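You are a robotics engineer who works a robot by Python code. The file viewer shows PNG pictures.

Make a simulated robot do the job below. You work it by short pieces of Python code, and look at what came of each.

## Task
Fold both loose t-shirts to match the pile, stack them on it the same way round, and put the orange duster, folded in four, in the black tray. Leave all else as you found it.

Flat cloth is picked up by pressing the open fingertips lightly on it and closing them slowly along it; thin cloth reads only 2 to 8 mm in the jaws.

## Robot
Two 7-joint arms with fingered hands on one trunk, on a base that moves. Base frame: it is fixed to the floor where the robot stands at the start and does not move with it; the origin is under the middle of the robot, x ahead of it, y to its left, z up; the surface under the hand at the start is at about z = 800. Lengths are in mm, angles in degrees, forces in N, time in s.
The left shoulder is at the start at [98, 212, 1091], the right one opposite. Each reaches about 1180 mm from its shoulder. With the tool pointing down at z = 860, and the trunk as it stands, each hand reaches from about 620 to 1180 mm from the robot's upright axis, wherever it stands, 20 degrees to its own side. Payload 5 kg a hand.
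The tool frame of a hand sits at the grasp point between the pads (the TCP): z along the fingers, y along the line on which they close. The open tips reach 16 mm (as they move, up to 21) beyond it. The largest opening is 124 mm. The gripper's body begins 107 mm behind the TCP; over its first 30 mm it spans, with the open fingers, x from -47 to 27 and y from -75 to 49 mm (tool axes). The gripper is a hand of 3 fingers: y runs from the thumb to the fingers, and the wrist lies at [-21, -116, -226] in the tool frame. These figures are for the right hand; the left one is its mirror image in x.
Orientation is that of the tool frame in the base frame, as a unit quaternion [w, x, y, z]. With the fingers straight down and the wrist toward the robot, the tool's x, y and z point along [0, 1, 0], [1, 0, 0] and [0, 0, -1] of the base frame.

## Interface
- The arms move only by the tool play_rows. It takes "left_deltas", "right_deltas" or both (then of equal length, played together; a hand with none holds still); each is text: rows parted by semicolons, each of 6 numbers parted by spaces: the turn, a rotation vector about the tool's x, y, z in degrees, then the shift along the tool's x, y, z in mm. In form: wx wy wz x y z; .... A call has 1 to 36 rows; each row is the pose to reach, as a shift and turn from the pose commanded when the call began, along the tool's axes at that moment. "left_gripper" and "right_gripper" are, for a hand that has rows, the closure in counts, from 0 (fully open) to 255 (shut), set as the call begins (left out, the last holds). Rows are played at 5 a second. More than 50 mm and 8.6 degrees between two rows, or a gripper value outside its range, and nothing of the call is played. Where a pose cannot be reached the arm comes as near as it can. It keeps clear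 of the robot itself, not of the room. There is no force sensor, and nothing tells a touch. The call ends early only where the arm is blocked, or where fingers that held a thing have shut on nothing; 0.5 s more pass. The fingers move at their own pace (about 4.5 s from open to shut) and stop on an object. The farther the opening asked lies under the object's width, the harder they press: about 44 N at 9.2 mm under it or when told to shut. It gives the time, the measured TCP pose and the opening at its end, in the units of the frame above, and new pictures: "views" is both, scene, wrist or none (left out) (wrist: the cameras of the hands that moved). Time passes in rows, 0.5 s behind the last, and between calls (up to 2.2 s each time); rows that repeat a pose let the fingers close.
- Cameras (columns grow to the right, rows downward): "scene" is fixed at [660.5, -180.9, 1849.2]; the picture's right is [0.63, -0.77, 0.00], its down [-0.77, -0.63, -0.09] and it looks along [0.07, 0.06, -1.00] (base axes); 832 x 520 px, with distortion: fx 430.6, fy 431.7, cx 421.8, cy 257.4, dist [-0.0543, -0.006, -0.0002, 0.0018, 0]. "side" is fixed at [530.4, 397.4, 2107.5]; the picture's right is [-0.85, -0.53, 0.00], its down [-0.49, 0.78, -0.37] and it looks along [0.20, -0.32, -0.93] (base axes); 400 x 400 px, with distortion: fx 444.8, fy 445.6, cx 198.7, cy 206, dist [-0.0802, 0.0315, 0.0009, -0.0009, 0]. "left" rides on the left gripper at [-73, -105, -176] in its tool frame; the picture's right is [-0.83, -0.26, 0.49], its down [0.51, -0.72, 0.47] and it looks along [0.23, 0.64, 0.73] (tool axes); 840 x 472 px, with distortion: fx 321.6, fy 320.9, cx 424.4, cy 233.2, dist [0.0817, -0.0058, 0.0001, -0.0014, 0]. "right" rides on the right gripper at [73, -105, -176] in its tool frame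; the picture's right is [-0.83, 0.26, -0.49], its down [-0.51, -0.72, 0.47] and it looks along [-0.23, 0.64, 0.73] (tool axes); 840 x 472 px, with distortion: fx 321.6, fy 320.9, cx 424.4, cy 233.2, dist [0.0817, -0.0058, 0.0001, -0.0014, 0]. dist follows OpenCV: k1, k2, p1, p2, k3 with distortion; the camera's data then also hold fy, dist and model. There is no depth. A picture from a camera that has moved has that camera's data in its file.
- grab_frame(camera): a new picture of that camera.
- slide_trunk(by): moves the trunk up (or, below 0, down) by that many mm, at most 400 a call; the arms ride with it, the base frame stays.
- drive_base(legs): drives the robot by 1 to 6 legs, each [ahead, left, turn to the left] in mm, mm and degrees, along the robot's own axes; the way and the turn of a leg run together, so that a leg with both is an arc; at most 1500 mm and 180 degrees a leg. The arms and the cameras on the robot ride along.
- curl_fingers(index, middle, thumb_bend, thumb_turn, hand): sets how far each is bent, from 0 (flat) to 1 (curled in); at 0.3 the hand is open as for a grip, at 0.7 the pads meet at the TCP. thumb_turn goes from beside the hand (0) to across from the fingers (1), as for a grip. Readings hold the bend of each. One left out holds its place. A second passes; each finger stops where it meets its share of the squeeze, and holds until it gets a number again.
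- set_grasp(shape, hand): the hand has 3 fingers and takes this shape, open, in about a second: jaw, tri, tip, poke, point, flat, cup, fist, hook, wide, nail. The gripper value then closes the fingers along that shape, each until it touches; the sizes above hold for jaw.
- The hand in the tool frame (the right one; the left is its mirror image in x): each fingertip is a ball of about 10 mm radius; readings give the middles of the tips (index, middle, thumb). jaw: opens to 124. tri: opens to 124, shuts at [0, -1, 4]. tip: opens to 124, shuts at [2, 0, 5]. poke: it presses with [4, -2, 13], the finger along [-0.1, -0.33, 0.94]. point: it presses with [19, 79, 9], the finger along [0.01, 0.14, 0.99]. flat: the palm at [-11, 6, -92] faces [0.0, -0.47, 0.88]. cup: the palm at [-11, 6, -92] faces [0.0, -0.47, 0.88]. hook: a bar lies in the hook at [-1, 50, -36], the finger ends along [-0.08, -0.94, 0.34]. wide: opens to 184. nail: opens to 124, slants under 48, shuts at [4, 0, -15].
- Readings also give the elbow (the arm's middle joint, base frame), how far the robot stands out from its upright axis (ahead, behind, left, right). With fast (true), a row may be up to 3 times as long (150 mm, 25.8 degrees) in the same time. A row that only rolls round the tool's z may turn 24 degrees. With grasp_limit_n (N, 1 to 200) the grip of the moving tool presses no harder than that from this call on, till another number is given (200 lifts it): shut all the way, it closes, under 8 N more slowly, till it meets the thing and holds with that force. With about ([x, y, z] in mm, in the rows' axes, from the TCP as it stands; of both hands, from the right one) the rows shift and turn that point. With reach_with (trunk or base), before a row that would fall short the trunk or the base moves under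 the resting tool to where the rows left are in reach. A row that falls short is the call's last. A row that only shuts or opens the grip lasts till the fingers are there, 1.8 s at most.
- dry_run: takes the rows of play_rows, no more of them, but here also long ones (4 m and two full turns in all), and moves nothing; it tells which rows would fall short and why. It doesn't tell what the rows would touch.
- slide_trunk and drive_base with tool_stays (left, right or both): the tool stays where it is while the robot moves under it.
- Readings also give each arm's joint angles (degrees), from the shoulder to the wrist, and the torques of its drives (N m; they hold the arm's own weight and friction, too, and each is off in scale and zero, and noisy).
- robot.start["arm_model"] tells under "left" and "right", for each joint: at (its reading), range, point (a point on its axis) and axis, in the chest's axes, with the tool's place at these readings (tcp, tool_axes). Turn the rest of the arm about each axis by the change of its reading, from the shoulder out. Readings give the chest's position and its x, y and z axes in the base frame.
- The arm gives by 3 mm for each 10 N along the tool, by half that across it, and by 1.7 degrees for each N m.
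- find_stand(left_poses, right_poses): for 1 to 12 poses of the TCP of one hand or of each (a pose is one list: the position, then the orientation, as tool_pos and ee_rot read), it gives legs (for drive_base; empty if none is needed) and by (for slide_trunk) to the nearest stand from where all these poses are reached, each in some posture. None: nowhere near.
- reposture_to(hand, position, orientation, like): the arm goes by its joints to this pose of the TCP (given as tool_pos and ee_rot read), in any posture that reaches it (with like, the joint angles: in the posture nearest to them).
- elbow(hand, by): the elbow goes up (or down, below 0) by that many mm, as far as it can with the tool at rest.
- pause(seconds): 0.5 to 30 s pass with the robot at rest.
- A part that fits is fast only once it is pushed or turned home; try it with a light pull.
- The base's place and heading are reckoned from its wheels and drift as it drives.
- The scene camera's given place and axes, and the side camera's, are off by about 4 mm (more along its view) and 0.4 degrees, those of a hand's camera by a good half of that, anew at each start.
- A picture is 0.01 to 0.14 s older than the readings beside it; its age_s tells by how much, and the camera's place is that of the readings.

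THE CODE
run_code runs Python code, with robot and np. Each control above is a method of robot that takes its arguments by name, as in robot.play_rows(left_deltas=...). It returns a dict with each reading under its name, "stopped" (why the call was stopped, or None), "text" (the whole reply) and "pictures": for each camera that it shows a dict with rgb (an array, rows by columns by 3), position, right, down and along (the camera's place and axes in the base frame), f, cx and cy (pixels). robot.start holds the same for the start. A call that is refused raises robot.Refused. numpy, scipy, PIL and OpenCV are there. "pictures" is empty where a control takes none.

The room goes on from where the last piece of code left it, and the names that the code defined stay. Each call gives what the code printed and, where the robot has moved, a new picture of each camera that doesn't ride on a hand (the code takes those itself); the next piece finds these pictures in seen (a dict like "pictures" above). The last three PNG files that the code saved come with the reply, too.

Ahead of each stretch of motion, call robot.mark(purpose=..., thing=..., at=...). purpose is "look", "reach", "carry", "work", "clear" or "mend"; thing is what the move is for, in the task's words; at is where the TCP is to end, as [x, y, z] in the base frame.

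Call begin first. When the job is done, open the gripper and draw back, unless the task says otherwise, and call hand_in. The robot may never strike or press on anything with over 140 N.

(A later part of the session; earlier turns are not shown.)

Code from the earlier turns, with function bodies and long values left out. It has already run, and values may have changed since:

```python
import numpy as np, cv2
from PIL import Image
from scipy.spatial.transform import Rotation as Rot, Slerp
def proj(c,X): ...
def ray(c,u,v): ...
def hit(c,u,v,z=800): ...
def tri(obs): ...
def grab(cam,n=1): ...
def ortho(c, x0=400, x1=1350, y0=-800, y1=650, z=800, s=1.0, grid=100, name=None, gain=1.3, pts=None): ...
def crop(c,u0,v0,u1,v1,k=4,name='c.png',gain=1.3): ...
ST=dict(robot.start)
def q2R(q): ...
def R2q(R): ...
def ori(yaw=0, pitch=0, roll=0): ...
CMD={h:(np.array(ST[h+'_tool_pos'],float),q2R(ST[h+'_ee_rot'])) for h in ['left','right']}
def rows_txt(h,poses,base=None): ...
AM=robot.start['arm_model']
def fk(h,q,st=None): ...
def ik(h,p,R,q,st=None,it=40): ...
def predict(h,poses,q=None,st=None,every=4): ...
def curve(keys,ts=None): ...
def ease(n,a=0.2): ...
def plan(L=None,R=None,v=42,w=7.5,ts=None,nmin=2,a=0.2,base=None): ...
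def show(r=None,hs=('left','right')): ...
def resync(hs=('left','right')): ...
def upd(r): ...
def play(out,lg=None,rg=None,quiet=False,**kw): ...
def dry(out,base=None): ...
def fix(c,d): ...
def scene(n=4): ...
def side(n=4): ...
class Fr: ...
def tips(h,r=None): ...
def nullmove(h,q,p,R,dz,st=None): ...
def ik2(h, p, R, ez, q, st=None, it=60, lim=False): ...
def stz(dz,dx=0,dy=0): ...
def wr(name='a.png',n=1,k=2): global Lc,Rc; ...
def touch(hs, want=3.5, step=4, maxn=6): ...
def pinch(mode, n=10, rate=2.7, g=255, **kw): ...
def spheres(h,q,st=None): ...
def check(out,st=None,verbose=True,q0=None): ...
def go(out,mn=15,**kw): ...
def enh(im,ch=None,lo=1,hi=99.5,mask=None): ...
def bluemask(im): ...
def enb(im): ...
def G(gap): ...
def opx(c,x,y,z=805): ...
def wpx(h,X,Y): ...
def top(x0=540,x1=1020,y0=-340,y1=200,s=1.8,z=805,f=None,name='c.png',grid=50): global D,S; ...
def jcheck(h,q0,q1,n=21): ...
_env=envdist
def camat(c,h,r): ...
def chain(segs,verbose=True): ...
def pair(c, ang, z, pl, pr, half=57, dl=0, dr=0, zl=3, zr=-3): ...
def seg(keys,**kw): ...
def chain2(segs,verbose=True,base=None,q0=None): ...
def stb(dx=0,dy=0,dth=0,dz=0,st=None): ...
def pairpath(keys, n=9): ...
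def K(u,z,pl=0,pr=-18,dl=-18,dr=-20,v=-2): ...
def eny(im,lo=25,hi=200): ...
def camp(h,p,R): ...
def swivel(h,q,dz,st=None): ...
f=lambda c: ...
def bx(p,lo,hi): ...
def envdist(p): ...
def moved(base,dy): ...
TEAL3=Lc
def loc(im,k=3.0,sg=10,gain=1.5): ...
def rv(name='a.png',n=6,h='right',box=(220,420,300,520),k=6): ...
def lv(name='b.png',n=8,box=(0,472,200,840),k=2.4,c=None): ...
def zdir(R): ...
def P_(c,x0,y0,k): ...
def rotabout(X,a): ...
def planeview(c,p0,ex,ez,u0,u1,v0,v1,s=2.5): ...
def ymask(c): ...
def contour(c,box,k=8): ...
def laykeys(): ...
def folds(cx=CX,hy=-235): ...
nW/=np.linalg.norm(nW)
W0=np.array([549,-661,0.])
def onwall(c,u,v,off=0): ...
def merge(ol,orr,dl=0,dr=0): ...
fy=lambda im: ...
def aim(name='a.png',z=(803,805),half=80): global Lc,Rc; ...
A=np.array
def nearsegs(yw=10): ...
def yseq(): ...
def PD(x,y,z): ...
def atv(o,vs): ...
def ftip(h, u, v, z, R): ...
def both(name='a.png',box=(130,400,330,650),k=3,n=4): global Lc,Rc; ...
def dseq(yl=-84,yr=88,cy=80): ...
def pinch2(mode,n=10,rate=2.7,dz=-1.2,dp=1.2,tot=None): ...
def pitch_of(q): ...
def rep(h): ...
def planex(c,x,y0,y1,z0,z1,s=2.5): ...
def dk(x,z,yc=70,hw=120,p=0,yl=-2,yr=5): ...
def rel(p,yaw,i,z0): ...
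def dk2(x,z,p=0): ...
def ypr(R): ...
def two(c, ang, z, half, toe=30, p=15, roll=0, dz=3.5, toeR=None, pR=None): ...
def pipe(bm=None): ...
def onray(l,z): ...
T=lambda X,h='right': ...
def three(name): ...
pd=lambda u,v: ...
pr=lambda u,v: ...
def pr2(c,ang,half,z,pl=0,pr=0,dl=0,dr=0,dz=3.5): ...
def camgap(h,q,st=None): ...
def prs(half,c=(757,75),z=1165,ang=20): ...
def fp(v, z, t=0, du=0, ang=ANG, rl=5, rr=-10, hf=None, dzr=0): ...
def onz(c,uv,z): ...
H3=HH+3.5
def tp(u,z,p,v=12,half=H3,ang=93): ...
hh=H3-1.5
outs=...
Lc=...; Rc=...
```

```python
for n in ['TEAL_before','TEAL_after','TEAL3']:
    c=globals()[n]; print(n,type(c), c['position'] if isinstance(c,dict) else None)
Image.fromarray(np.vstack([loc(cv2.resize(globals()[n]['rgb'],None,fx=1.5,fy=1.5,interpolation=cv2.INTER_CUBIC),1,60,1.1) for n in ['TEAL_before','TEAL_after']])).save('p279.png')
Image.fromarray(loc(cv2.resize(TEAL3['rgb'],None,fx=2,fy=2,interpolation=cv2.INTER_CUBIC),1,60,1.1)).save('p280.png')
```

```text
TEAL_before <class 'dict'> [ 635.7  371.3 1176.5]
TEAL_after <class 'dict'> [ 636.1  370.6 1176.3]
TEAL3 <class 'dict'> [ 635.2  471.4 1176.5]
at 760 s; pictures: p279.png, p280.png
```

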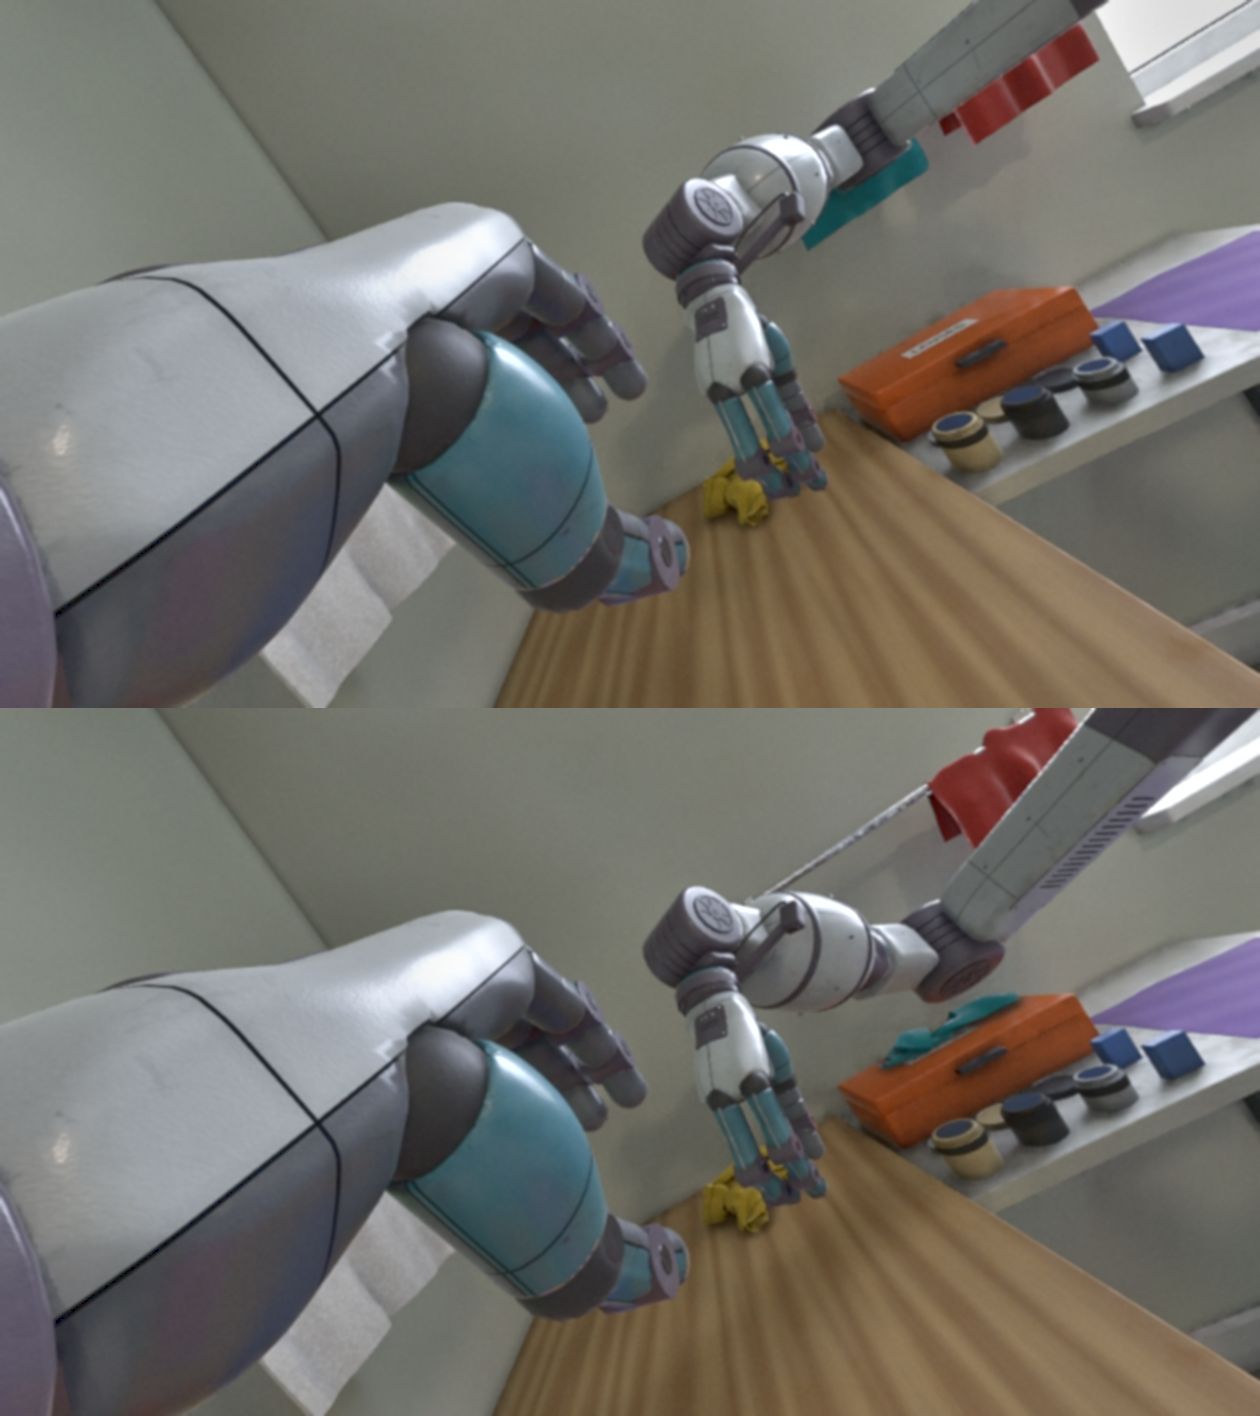

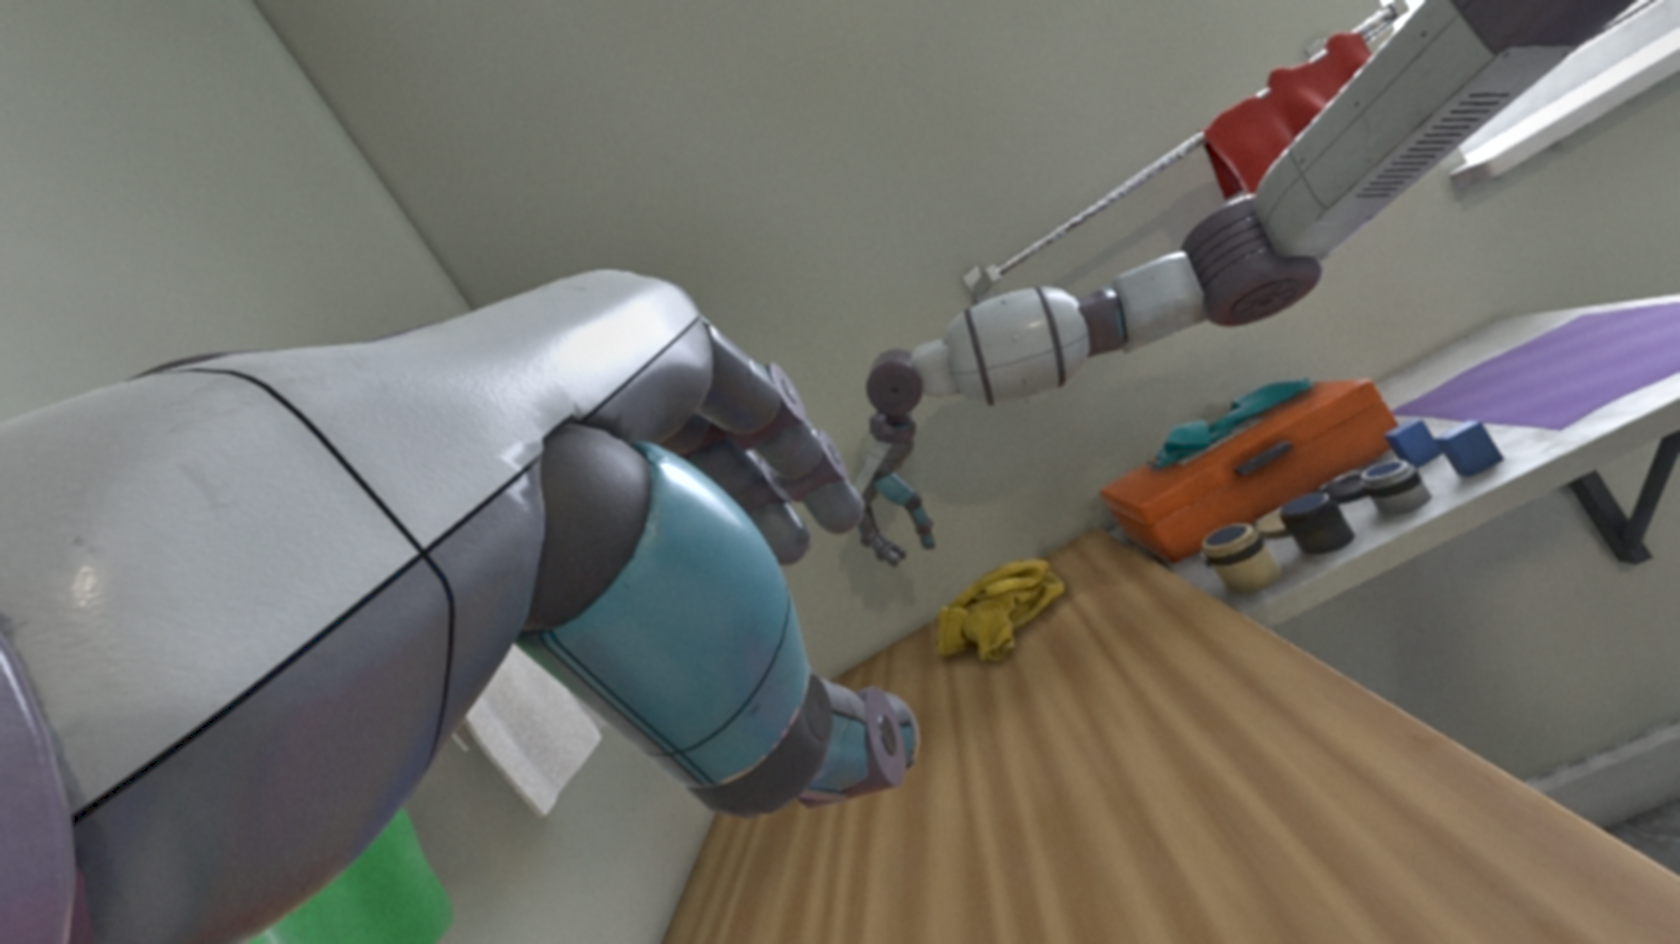

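```python
S=scene()
for z in (0,450,800): print(z,onz(S,(68,507),z).round(),onz(S,(0,519),z).round(),onz(S,(300,519),z).round())
Image.fromarray(loc(cv2.resize(S['rgb'][330:520,0:560],None,fx=3,fy=3,interpolation=cv2.INTER_CUBIC),1,60,1.3)).save('p281.png')
Lc=grab('left',3);Rc=grab('right',3)
Image.fromarray(np.vstack([loc(Lc['rgb'],1,60,1.1),loc(Rc['rgb'],1,60,1.1)])).save('p282.png')
print(W0,nW)
for h in AM: print(h,AM[h]['range'])
```

```text
0 [-1054.   433.     0.] [-1362.   660.    -0.] [-384. -379.    0.]
450 [-637.  282.  450.] [-870.  453.  450.] [-130. -332.  450.]
800 [-312.  165.  800.] [-488.  293.  800.] [  68. -296.  800.]
[ 549. -661.    0.] [-0.06982913  0.99755897  0.        ]
left [[-66.0, 170.0], [-23.0, 147.0], [-147.0, 147.0], [2.0, 144.0], [-164.0, 164.0], [-115.0, 115.0], [-172.0, 172.0]]
right [[-66.0, 170.0], [-23.0, 147.0], [-147.0, 147.0], [2.0, 144.0], [-164.0, 164.0], [-115.0, 115.0], [-172.0, 172.0]]
at 760 s; pictures: p281.png, p282.png
```

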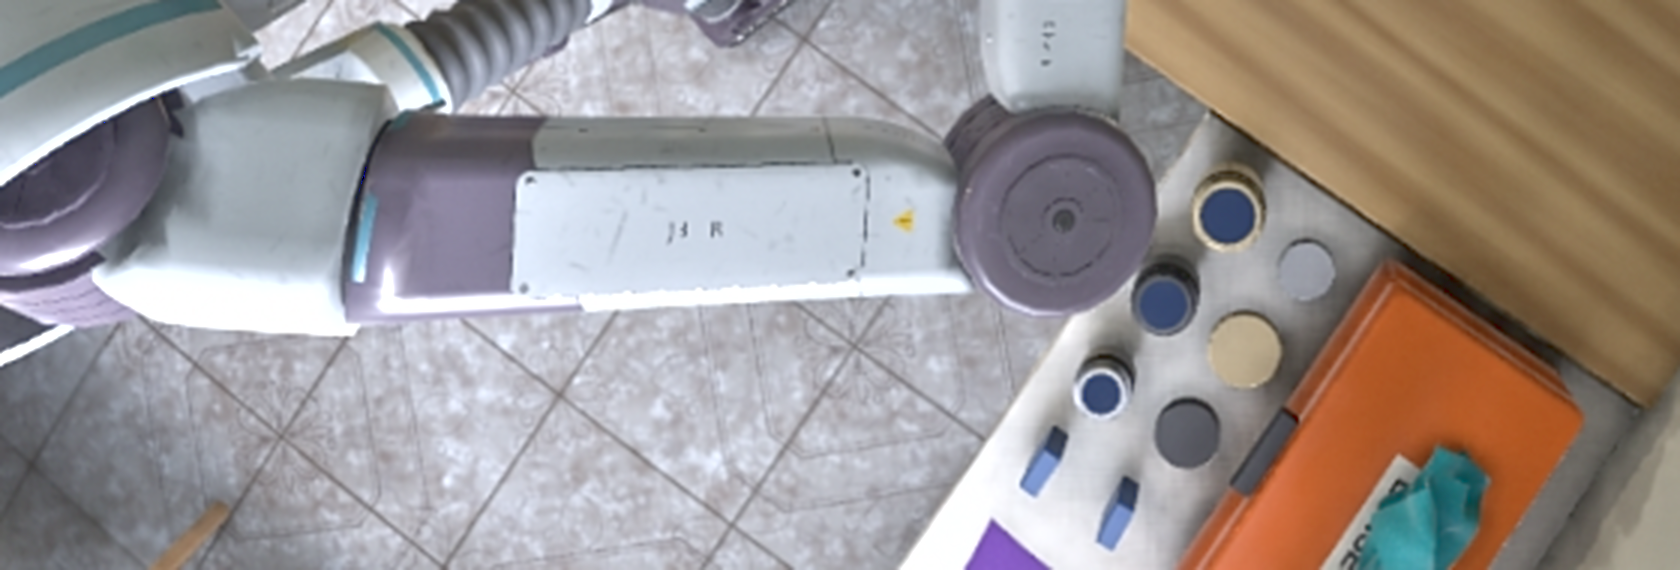

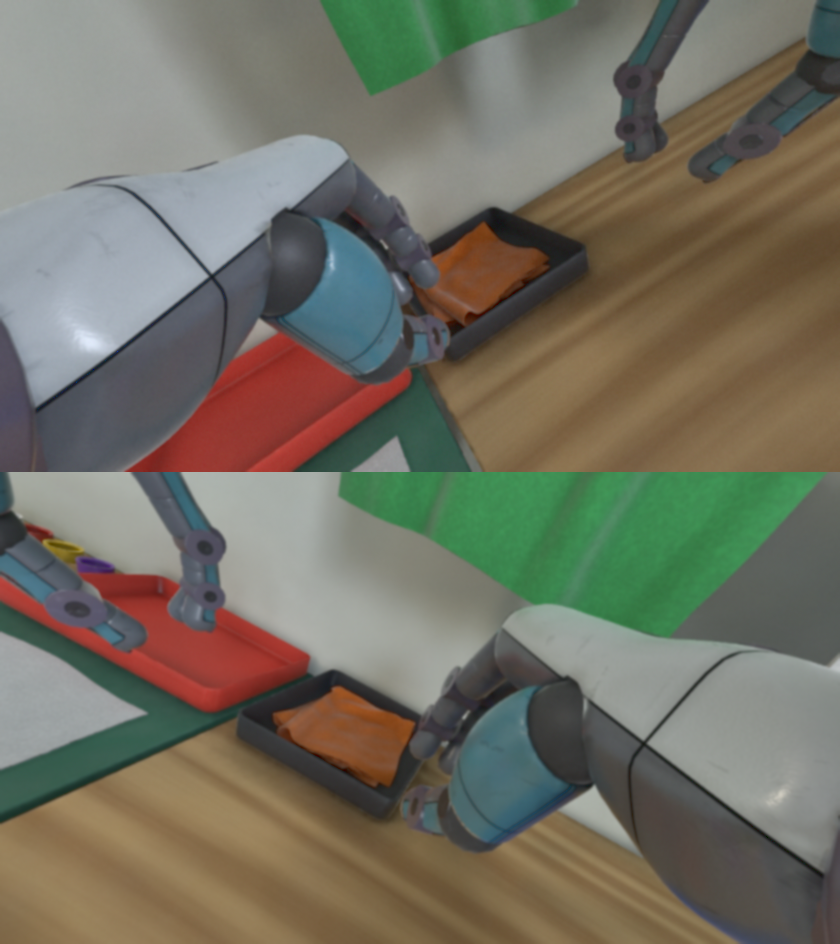

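```python
eW=A([nW[1],-nW[0],0])   # along the wall, toward +x
def wp(s,off,z): # s: along wall from W0 (x approx 549+s), off: out from the wall
    return W0+eW*s+nW*off+[0,0,z]
def wc(p): p=A(p,float)-W0; return A([p@eW,p@nW,p[2]])
RAIL_OFF,RAIL_Z=122,1258
def envdist(p):
    d=_env(p); d['rwall']-=5; q=wc(p)
    d['pile']=bx(p,[445,215,0],[700,430,930])
    d['rrail']=bx(q,[-630,RAIL_OFF-4,RAIL_Z-4],[-35,RAIL_OFF+4,RAIL_Z+4]); d['brack']=bx(q,[-60,0,RAIL_Z-25],[-20,RAIL_OFF+15,RAIL_Z+25])
    d['red']=bx(q,[-600,RAIL_OFF-35,1115],[-365,RAIL_OFF+35,1290]); return d
print(wc([330,-555,1258]),wc([215,-563,1258]),wc([450,-547,1258]),wc([175,-565,1258]),wc([500,-545,1258]))
def wt(s,off,z,half,toe,p,roll=0): return two(wp(s,off,0)[:2],4,z,half,toe,p,roll)
SC=-211
for bx0,by0,dz in [(200,340,110),(220,300,110),(220,380,110),(220,300,60),(250,340,110)]:
    st=stb(bx0-130.4,by0-385.9,-82,0); st=stb(0,0,0,dz,st=dict(st,**{'robot x, y, heading':[bx0,by0,-86]})); st['chest position']=st['chest position']+A([0.15*dz,0.15*dz,0])
    Q=Rot.from_euler('z',-82,degrees=True); b0=A([130.4,385.9,0])
    b={h:(Q.apply(CMD[h][0]-b0)+[bx0,by0,dz],Q*CMD[h][1]) for h in CMD}
    print('---',bx0,by0,dz,{h:b[h][0].round() for h in b})
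    q0={h:ST[h+'_joint angles'] for h in b}; q0={h:ik(h,b[h][0],b[h][1],A(q0[h],float),st)[0] for h in b}
    for keys in [[wt(SC,130,960,100,15,15),wt(SC,130,900,100,15,15)],[wt(SC,220,1050,110,15,40),wt(SC,280,1300,110,15,65),wt(SC,200,1520,110,15,70),wt(SC,70,1560,110,15,70)],[wt(SC,70,1400,110,15,70),wt(SC,200,1370,110,15,75),wt(SC,260,1260,110,15,80),wt(SC,170,1150,110,15,85)]]:
        o=plan(base=b,**seg(keys)); m=check(o,st=st,q0=q0); q0=dict(check.q); b={h:o[h][-1] for h in o}
```

```text
[-211.06352627  121.03382948 1258.        ] [-326.34144051  121.08370743 1258.        ] [ -90.79781719  120.6348059  1258.        ] [-366.38345745  121.88175461 1258.        ] [ -40.78021058  119.13846745 1258.        ]
--- 200 340 110 {'left': array([ 384., -413., 1058.]), 'right': array([ 170., -455., 1052.])}
clear: [('right palm-red', (-13, 3)), ('right wrist-red', (70, 5)), ('right palm-toolbox', (74, 7)), ('left palm-brack', (81, 2)), ('left palm-toolbox', (82, 7))]
  end left [ 93.  42. -94.  85.  31. -34.  61.] elb [ 736.  -40. 1231.]
  end right [ 78.  29. -71.  83.  24. -47.  50.] elb [-181. -112. 1123.]
clear: [('right palm-red', (47, 2)), ('left jlim4', (54, 14)), ('right jlim4', (58, 14)), ('right palm-toolbox', (81, 0)), ('right wrist-red', (83, 0))]
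  end left [109.  46. -65.  93.   6. -31.  73.] elb [ 764.  -36. 1356.]
  end right [100.  30. -51.  93.   3. -41.  58.] elb [-186. -170. 1288.]
clear: [('left elbow-pile', (74, 18)), ('right palm-red', (77, 20)), ('left jlim4', (83, 13)), ('right jlim4', (87, 13)), ('right fore-shelf', (90, 20))]
  end left [ 53.  42. -45. 100. -93. -36. 136.] elb [ 734.  105. 1048.]
  end right [ 47.  23. -36.  98. -98. -27. 123.] elb [-156.   36.  963.]
--- 220 300 110 {'left': array([ 404., -453., 1058.]), 'right': array([ 190., -495., 1052.])}
clear: [('right palm-red', (-16, 2)), ('right wrist-red', (70, 4)), ('right palm-toolbox', (74, 6)), ('left palm-brack', (77, 1)), ('left palm-toolbox', (82, 6))]
  end left [ 91.  44. -93.  93.  26. -38.  66.] elb [ 769.  -66. 1225.]
  end right [ 75.  34. -71.  91.  22. -50.  53.] elb [-196. -130. 1117.]
clear: [('left jlim4', (31, 14)), ('right jlim4', (33, 14)), ('right palm-red', (47, 2)), ('left elbow-rail', (81, 14)), ('right palm-toolbox', (81, 0))]
  end left [110.  48. -66. 101.   5. -36.  74.] elb [ 796.  -62. 1359.]
  end right [ 98.  34. -50. 101.   4. -44.  59.] elb [-197. -194. 1282.]
clear: [('left jlim4', (59, 13)), ('right jlim4', (63, 13)), ('right palm-red', (77, 20)), ('right fore-shelf', (89, 20)), ('left palm-brack', (101, 6))]
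  end left [ 58.  48. -57. 106. -84. -46. 130.] elb [ 789.   64. 1089.]
  end right [ 44.  28. -37. 105. -93. -30. 119.] elb [-174.   21.  966.]
--- 220 380 110 {'left': array([ 404., -373., 1058.]), 'right': array([ 190., -415., 1052.])}
clear: [('right palm-red', (-9, 4)), ('right wrist-red', (70, 6)), ('right palm-toolbox', (74, 8)), ('left palm-brack', (80, 3)), ('left palm-toolbox', (81, 8))]
  end left [ 94.  37. -95.  78.  35. -32.  58.] elb [ 721.  -29. 1230.]
  end right [ 80.  28. -72.  76.  28. -43.  46.] elb [-152.  -83. 1135.]
clear: [('right palm-red', (47, 2)), ('left jlim4', (76, 14)), ('right jlim4', (78, 14)), ('right palm-toolbox', (81, 0)), ('right wrist-red', (83, 0))]
  end left [110.  41. -65.  87.   4. -29.  72.] elb [ 752.  -25. 1358.]
  end right [101.  29. -51.  86.   4. -35.  57.] elb [-162. -132. 1294.]
clear: [('right jlim2', (41, 20)), ('left elbow-pile', (41, 17)), ('right palm-red', (77, 20)), ('right fore-shelf', (93, 20)), ('left palm-brack', (101, 6))]
  end left [ 55.  36. -42.  94. -98. -32. 138.] elb [ 715.  115. 1031.]
  end right [ 41. -13.   6.  93. -71.  22.  66.] elb [132. 126. 926.]
--- 220 300 60 {'left': array([ 404., -453., 1009.]), 'right': array([ 190., -495., 1002.])}
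clear: [('right palm-red', (-7, 1)), ('right wrist-red', (70, 4)), ('right palm-toolbox', (74, 6)), ('left palm-toolbox', (81, 6)), ('Lcam-Rcam', (85, 4))]
  end left [ 97.  46. -92.  97.  30. -42.  63.] elb [ 782.  -67. 1197.]
  end right [ 80.  35. -70.  95.  25. -54.  52.] elb [-207. -142. 1086.]
clear: [('left jlim4', (25, 13)), ('right jlim4', (28, 14)), ('right palm-red', (47, 2)), ('left elbow-rail', (79, 14)), ('left elbow-towelW', (80, 13))]
  end left [118.  48. -67.  99.  12. -37.  70.] elb [ 793.  -71. 1339.]
  end right [106.  33. -50.  99.   9. -46.  56.] elb [-192. -208. 1266.]
clear: [('left jlim4', (48, 13)), ('right jlim4', (51, 13)), ('right fore-shelf', (73, 20)), ('right palm-red', (77, 20)), ('left elbow-towelW', (99, 13))]
  end left [ 64.  51. -57. 111. -77. -45. 125.] elb [ 804.   52. 1064.]
  end right [ 50.  30. -38. 110. -80. -30. 108.] elb [-186.   -2.  931.]
--- 250 340 110 {'left': array([ 434., -413., 1058.]), 'right': array([ 220., -455., 1052.])}
clear: [('right palm-red', (-9, 3)), ('right wrist-red', (70, 5)), ('right palm-toolbox', (74, 7)), ('left palm-brack', (78, 2)), ('left palm-toolbox', (81, 7))]
  end left [ 93.  38. -94.  86.  28. -38.  64.] elb [ 762.  -58. 1223.]
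  end right [ 77.  34. -71.  85.  26. -45.  48.] elb [-167.  -97. 1130.]
clear: [('right palm-red', (47, 2)), ('left jlim4', (51, 14)), ('right jlim4', (52, 14)), ('left elbow-rail', (77, 14)), ('left elbow-towelW', (78, 14))]
  end left [110.  42. -67.  94.   3. -35.  75.] elb [ 792.  -57. 1361.]
  end right [ 99.  34. -50.  94.   6. -38.  57.] elb [-172. -152. 1287.]
clear: [('right palm-red', (77, 20)), ('left jlim4', (80, 13)), ('right jlim4', (82, 13)), ('right fore-shelf', (90, 20)), ('left palm-brack', (101, 6))]
  end left [ 60.  42. -57. 101. -85. -44. 129.] elb [ 784.   70. 1073.]
  end right [  43.   23.  -28.  100. -108.  -21.  132.] elb [-112.   65.  950.]
at 760 s; pictures: none, as the robot has not moved
```

```python
b0=A([130.4,385.9,0]); worst=[]
for t in np.linspace(0,1,12):
    st=stb(85*t,0,-82*t,0); Q=Rot.from_euler('z',-82*t,degrees=True)
    b={h:[(Q.apply(CMD[h][0]-b0)+b0+[85*t,0,0],Q*CMD[h][1])] for h in CMD}
    worst.append(check(b,st=st,verbose=(t==1)))
print(worst,{h:b[h][0][0].round() for h in b})
if min(worst)>40:
    robot.mark(purpose='mend',thing='teal towel',at=[float(v) for v in b['right'][0][0]])
    r=robot.drive_base(legs=[[85,6,-82]]); upd(r); print(r['stopped'],r['robot x, y, heading']); resync(['left','right']); show()
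    Lc=grab('left',4);Rc=grab('right',4)
    Image.fromarray(np.vstack([loc(cv2.resize(c['rgb'],None,fx=1.6,fy=1.6,interpolation=cv2.INTER_CUBIC),1,60,1.1) for c in (Lc,Rc)])).save('p283.png')
```

```text
clear: [('left jlim4', (101, 0)), ('right palm-toolbox', (113, 0)), ('right palm-red', (126, 0)), ('left elbow-towelW', (128, 0)), ('left elbow-towelG', (130, 0))]
  end left [ 96.  57. -83. 119.  23. -48.  80.] elb [ 834.   81. 1143.]
  end right [ 82.  50. -63. 110.  41. -41.  46.] elb [-313.   -5. 1064.]
[86, 85, 79, 86, 101, 101, 101, 69, 62, 67, 83, 101] {'left': array([ 399., -367.,  949.]), 'right': array([ 185., -409.,  942.])}
None [191.5, 338.5, -85.4]
left pos [ 379.3 -413.9  948.2] err [0. 0. 0.] rerr [0. 0. 0.] gap 20.3 elb [ 810.   39. 1144.]
   tips [[-8.7, 19.8, 4.9], [15.1, 19.5, 4.9], [-0.2, -20.7, 3.8]] z [953.  947.9 937. ] q [ 96.  57. -83. 119.  23. -48.  79.] tq [30.97, 11.71, 18.36, 6.56, -1.53, 0.75, 0.19]
right pos [ 165.5 -457.1  941.8] err [0. 0. 0.] rerr [0. 0. 0.] gap 18.5 elb [-336.  -57. 1063.]
   tips [[8.3, 18.7, 4.9], [-16.4, 18.5, 4.6], [-0.4, -20.6, 4.0]] z [946.2 941.2 930.3] q [ 82.  50. -63. 110.  41. -41.  47.] tq [36.07, 6.56, 14.86, 3.72, -0.32, 1.39, 0.05]
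at 764 s; pictures: scene, side, p283.png
```

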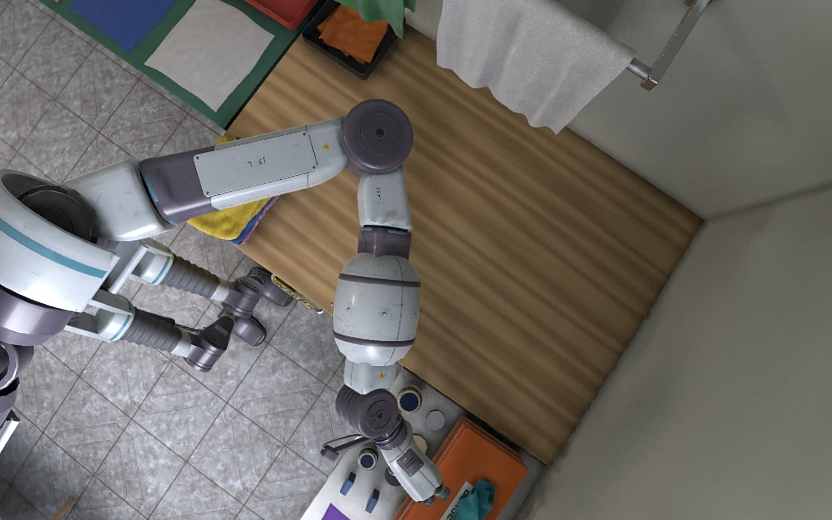

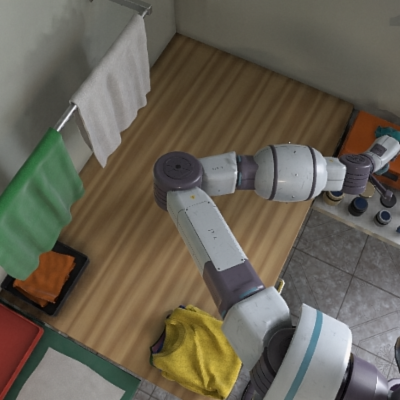

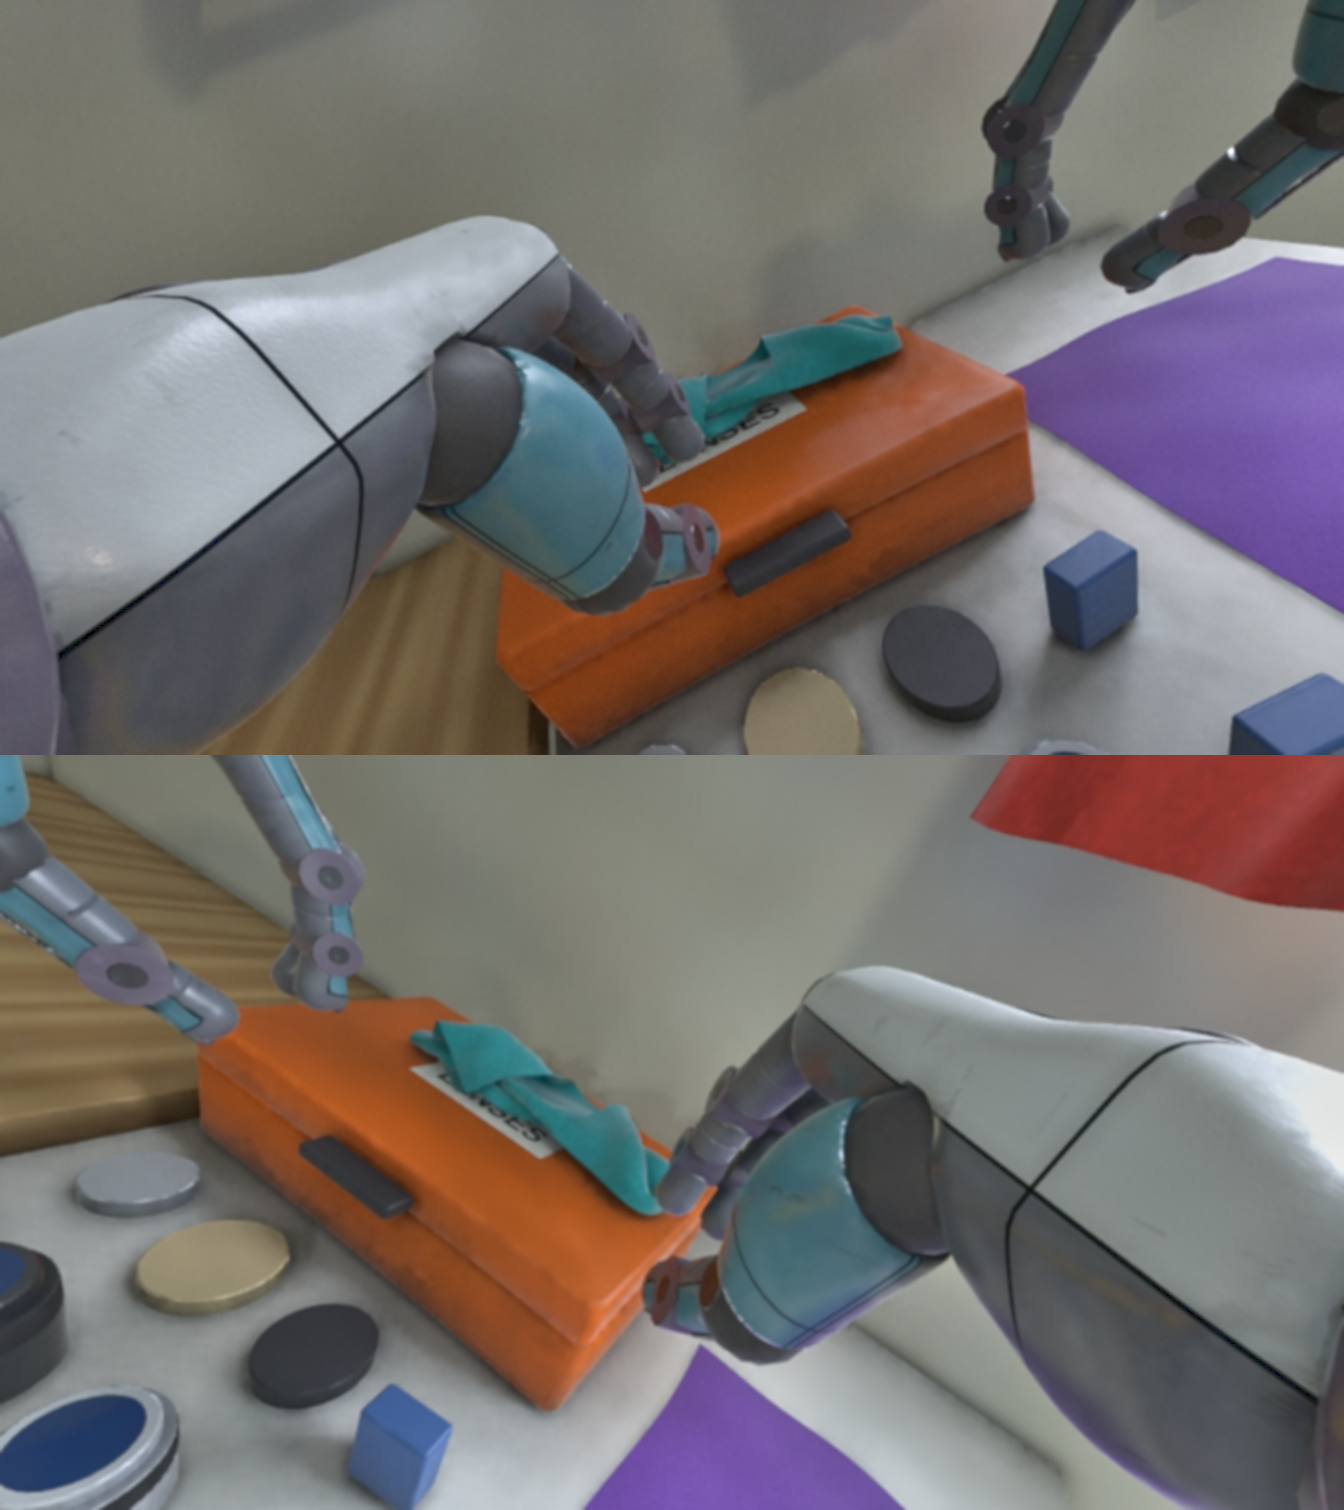

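```python
Lc=grab('left',8);Rc=grab('right',8); S=scene(); D=side()
a=loc(cv2.resize(Lc['rgb'][180:320,385:585],None,fx=6,fy=6,interpolation=cv2.INTER_CUBIC),1,40,1.5)
b=loc(cv2.resize(Rc['rgb'][150:300,245:445],None,fx=6,fy=6,interpolation=cv2.INTER_CUBIC),1,40,1.5)
Image.fromarray(np.vstack([a,b])).save('p284.png')
Image.fromarray(np.hstack([loc(ortho(c,150,560,-660,-380,z=884,s=2.0,grid=50),1,40,1.3) for c in (S,Lc,Rc)])).save('p285.png')
```

```text
at 764 s; pictures: p284.png, p285.png
```

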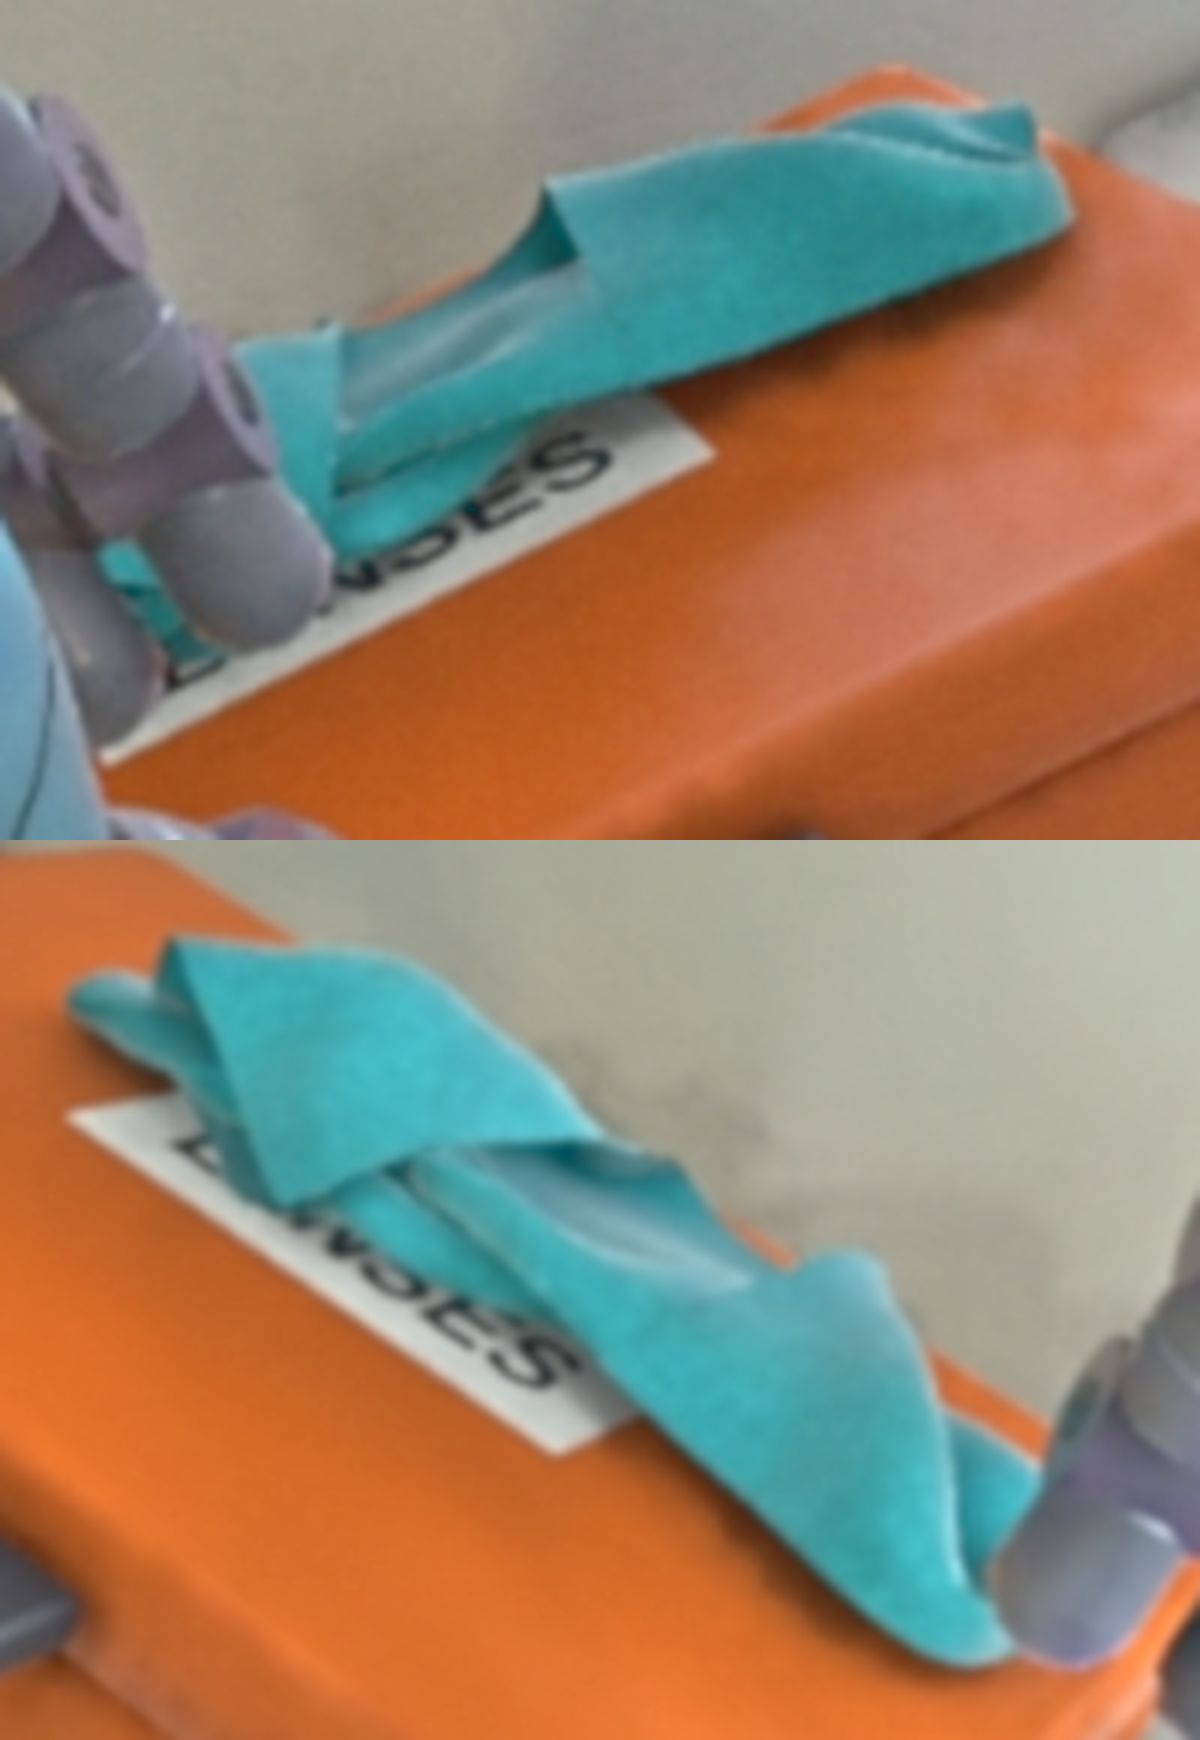

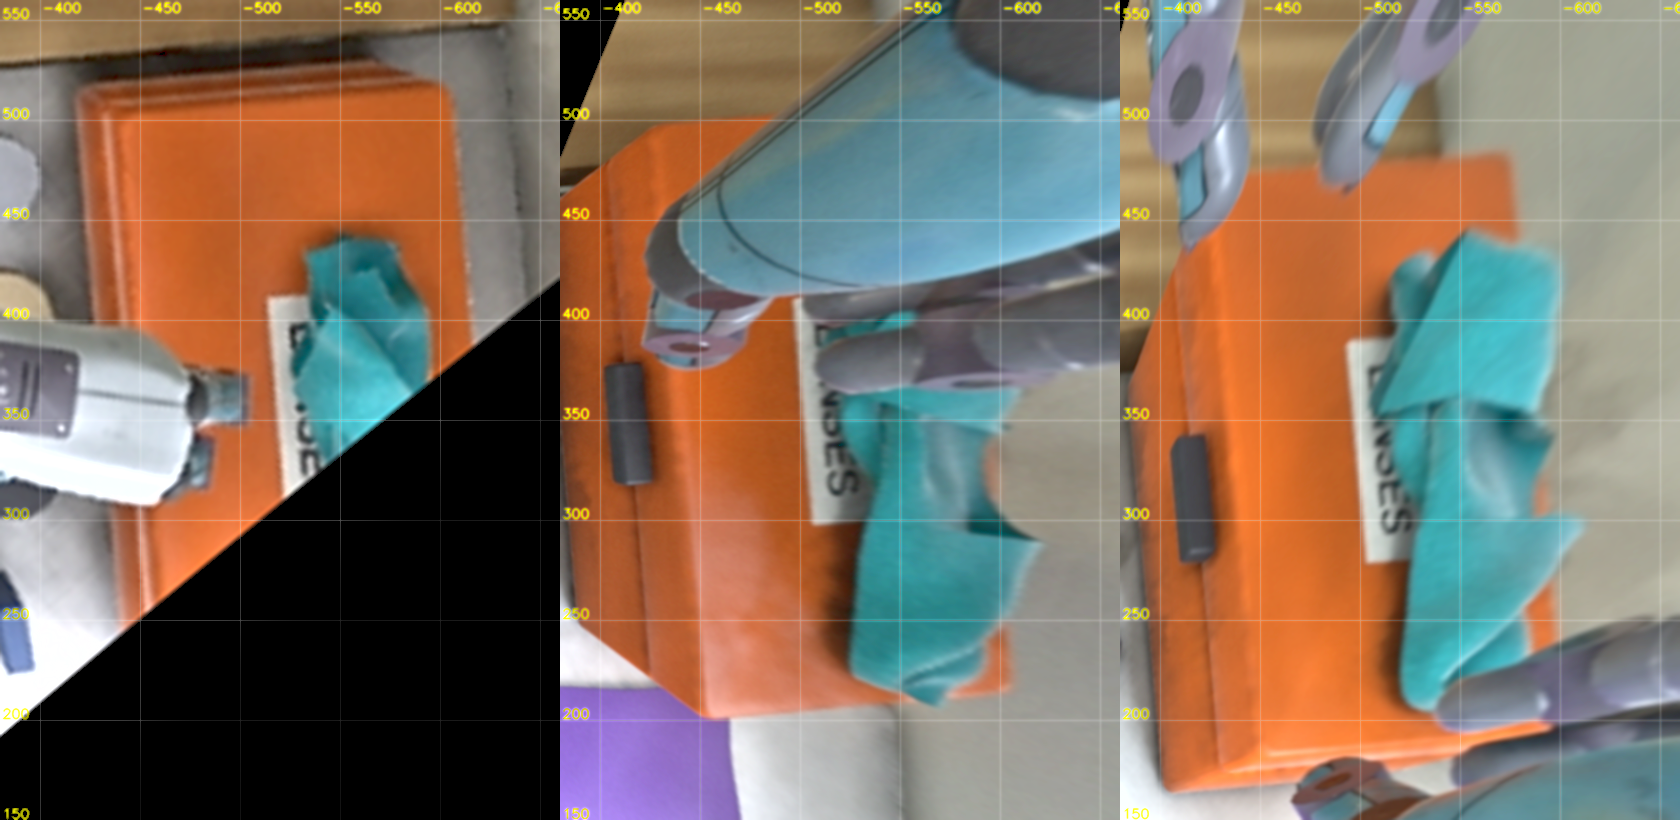

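```python
def Lz(u,v): return (Lc,385+u/6,180+v/6)
def Rz(u,v): return (Rc,245+u/6,150+(v-840)/6)
F={'label NR':((715,455),(558,1453)),'label NL':((103,765),(67,1113)),'C1':((333,560),(285,1205)),'apex':((548,178),(830,1252)),'apex2':((548,178),(875,1260)),'C2':((340,470),(410,1165)),'backfold':((335,330),(600,1138)),'backfold2':((330,322),(680,1160)),'front':((1072,218),(965,1665)),'notch':((595,275),(750,1285))}
for k,(l,r) in F.items():
    X,e=tri([Lz(*l),Rz(*r)]); print(k,X.round(1),np.round(e,1))
print('scene label NL', [onz(S,proj(S,A([411,-513,884.])),z).round(1) for z in (884,875,868)])
Image.fromarray(np.hstack([loc(ortho(c,190,470,-640,-480,z=885,s=3.4,grid=20),1,40,1.4) for c in (S,Lc,Rc)])).save('p286.png')
```

```text
label NR [ 292.8 -524.8  867.3] [1.6 1.6]
label NL [ 414.4 -514.6  867.1] [2. 2.]
C1 [ 362.4 -521.   879.7] [4.2 4.2]
apex [ 292.6 -588.7  896.7] [3.2 3.2]
apex2 [ 290.4 -602.7  891. ] [1.7 1.7]
C2 [ 355.2 -539.6  886.9] [1.8 1.8]
backfold [ 344.7 -576.9  892.8] [2. 2.]
backfold2 [ 344.3 -603.7  881.3] [0.8 0.8]
front [ 213.1 -543.3  870.7] [1.2 1.2]
notch [ 294.8 -567.5  888.7] [0.7 0.7]
scene label NL [array([ 411., -513.,  884.]), array([ 408.7, -516. ,  875. ]), array([ 406.9, -518.4,  868. ])]
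at 764 s; pictures: p286.png
```

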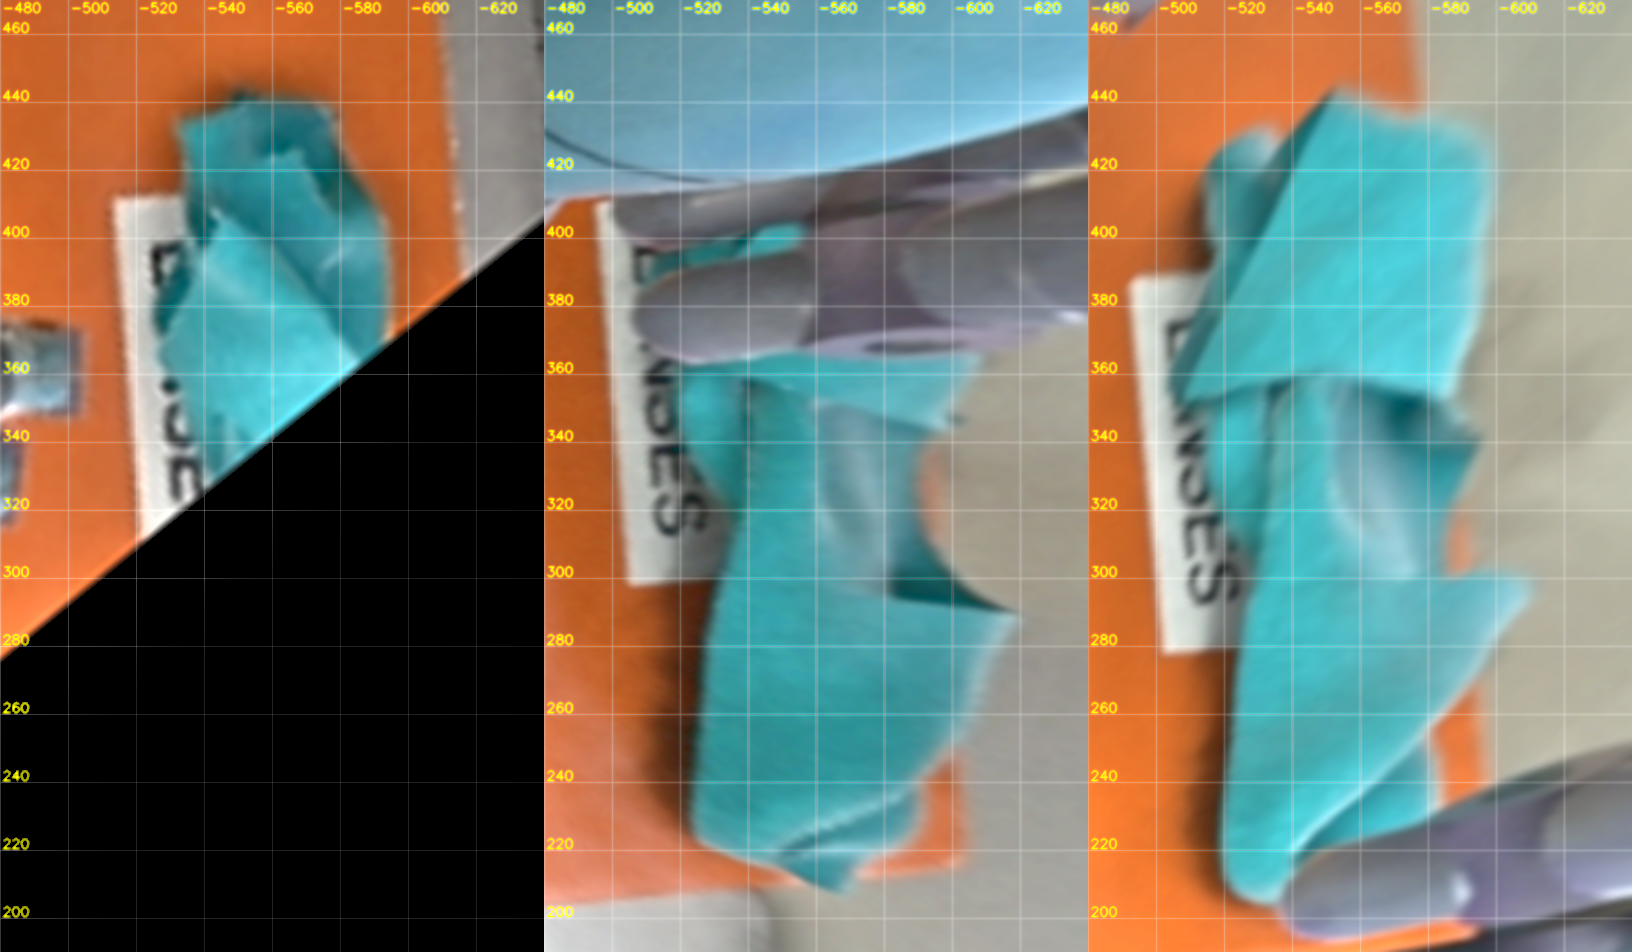

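```python
_env_old=envdist
def envdist(p):
    d=_env_old(p); d['toolbox']=bx(p,[195,-620,0],[530,-420,872]); return d
Lh=(A([425,-520,955.]),ori(-90,8,0)); Rh=(A([190,-520,945.]),ori(-72,20,5))
robot.mark(purpose='mend',thing='teal towel',at=[365,-525,890])
go(plan(L=[Lh],R=[Rh],v=25),lg=G(30),rg=G(26))
Lc=grab('left',8);Rc=grab('right',8)
Image.fromarray(np.vstack([loc(cv2.resize(im,None,fx=4,fy=4,interpolation=cv2.INTER_CUBIC),1,40,1.4) for im in (Lc['rgb'][190:420,380:720],Rc['rgb'][150:380,150:490])])).save('p287.png')
Image.fromarray(np.hstack([loc(ortho(c,180,470,-640,-480,z=885,s=3.4,grid=20),1,40,1.4) for c in (Lc,Rc)])).save('p288.png')
```

```text
clear: [('right palm-red', (35, 5)), ('left jlim4', (109, 0)), ('left wrist-brack', (111, 5)), ('left palm-brack', (113, 5)), ('right wrist-red', (116, 5))]
  end left [109.  45. -88.  97.  46. -59.  60.] elb [ 749.  -52. 1192.]
  end right [ 85.  40. -63. 103.  29. -56.  52.] elb [-269. -111. 1053.]
t 765.8 rows 6
left pos [ 425.4 -519.3  955. ] err [0.4 0.7 0. ] rerr [-0.1 -0.   0.2] gap 29.0 elb [ 749.  -51. 1189.]
   tips [[-9.0, 24.9, 4.8], [15.1, 24.8, 4.8], [0.1, -25.7, 3.0]] z [953.8 953.8 948.4] q [108.  45. -88.  97.  46. -59.  59.] tq [39.31, 6.08, 19.18, 4.69, -1.38, 0.69, 0.21]
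right pos [ 191.3 -519.6  945.3] err [1.3 0.4 0.3] rerr [-0.1 -0.2  0.1] gap 23.4 elb [-267. -110. 1050.]
   tips [[9.0, 21.9, 4.5], [-16.0, 22.1, 5.2], [-0.8, -24.2, 3.5]] z [949.3 946.8 933.6] q [ 85.  40. -63. 103.  29. -56.  52.] tq [40.45, 4.4, 14.81, 5.14, -0.73, 1.04, 0.14]
at 766 s; pictures: scene, side, p287.png, p288.png
```

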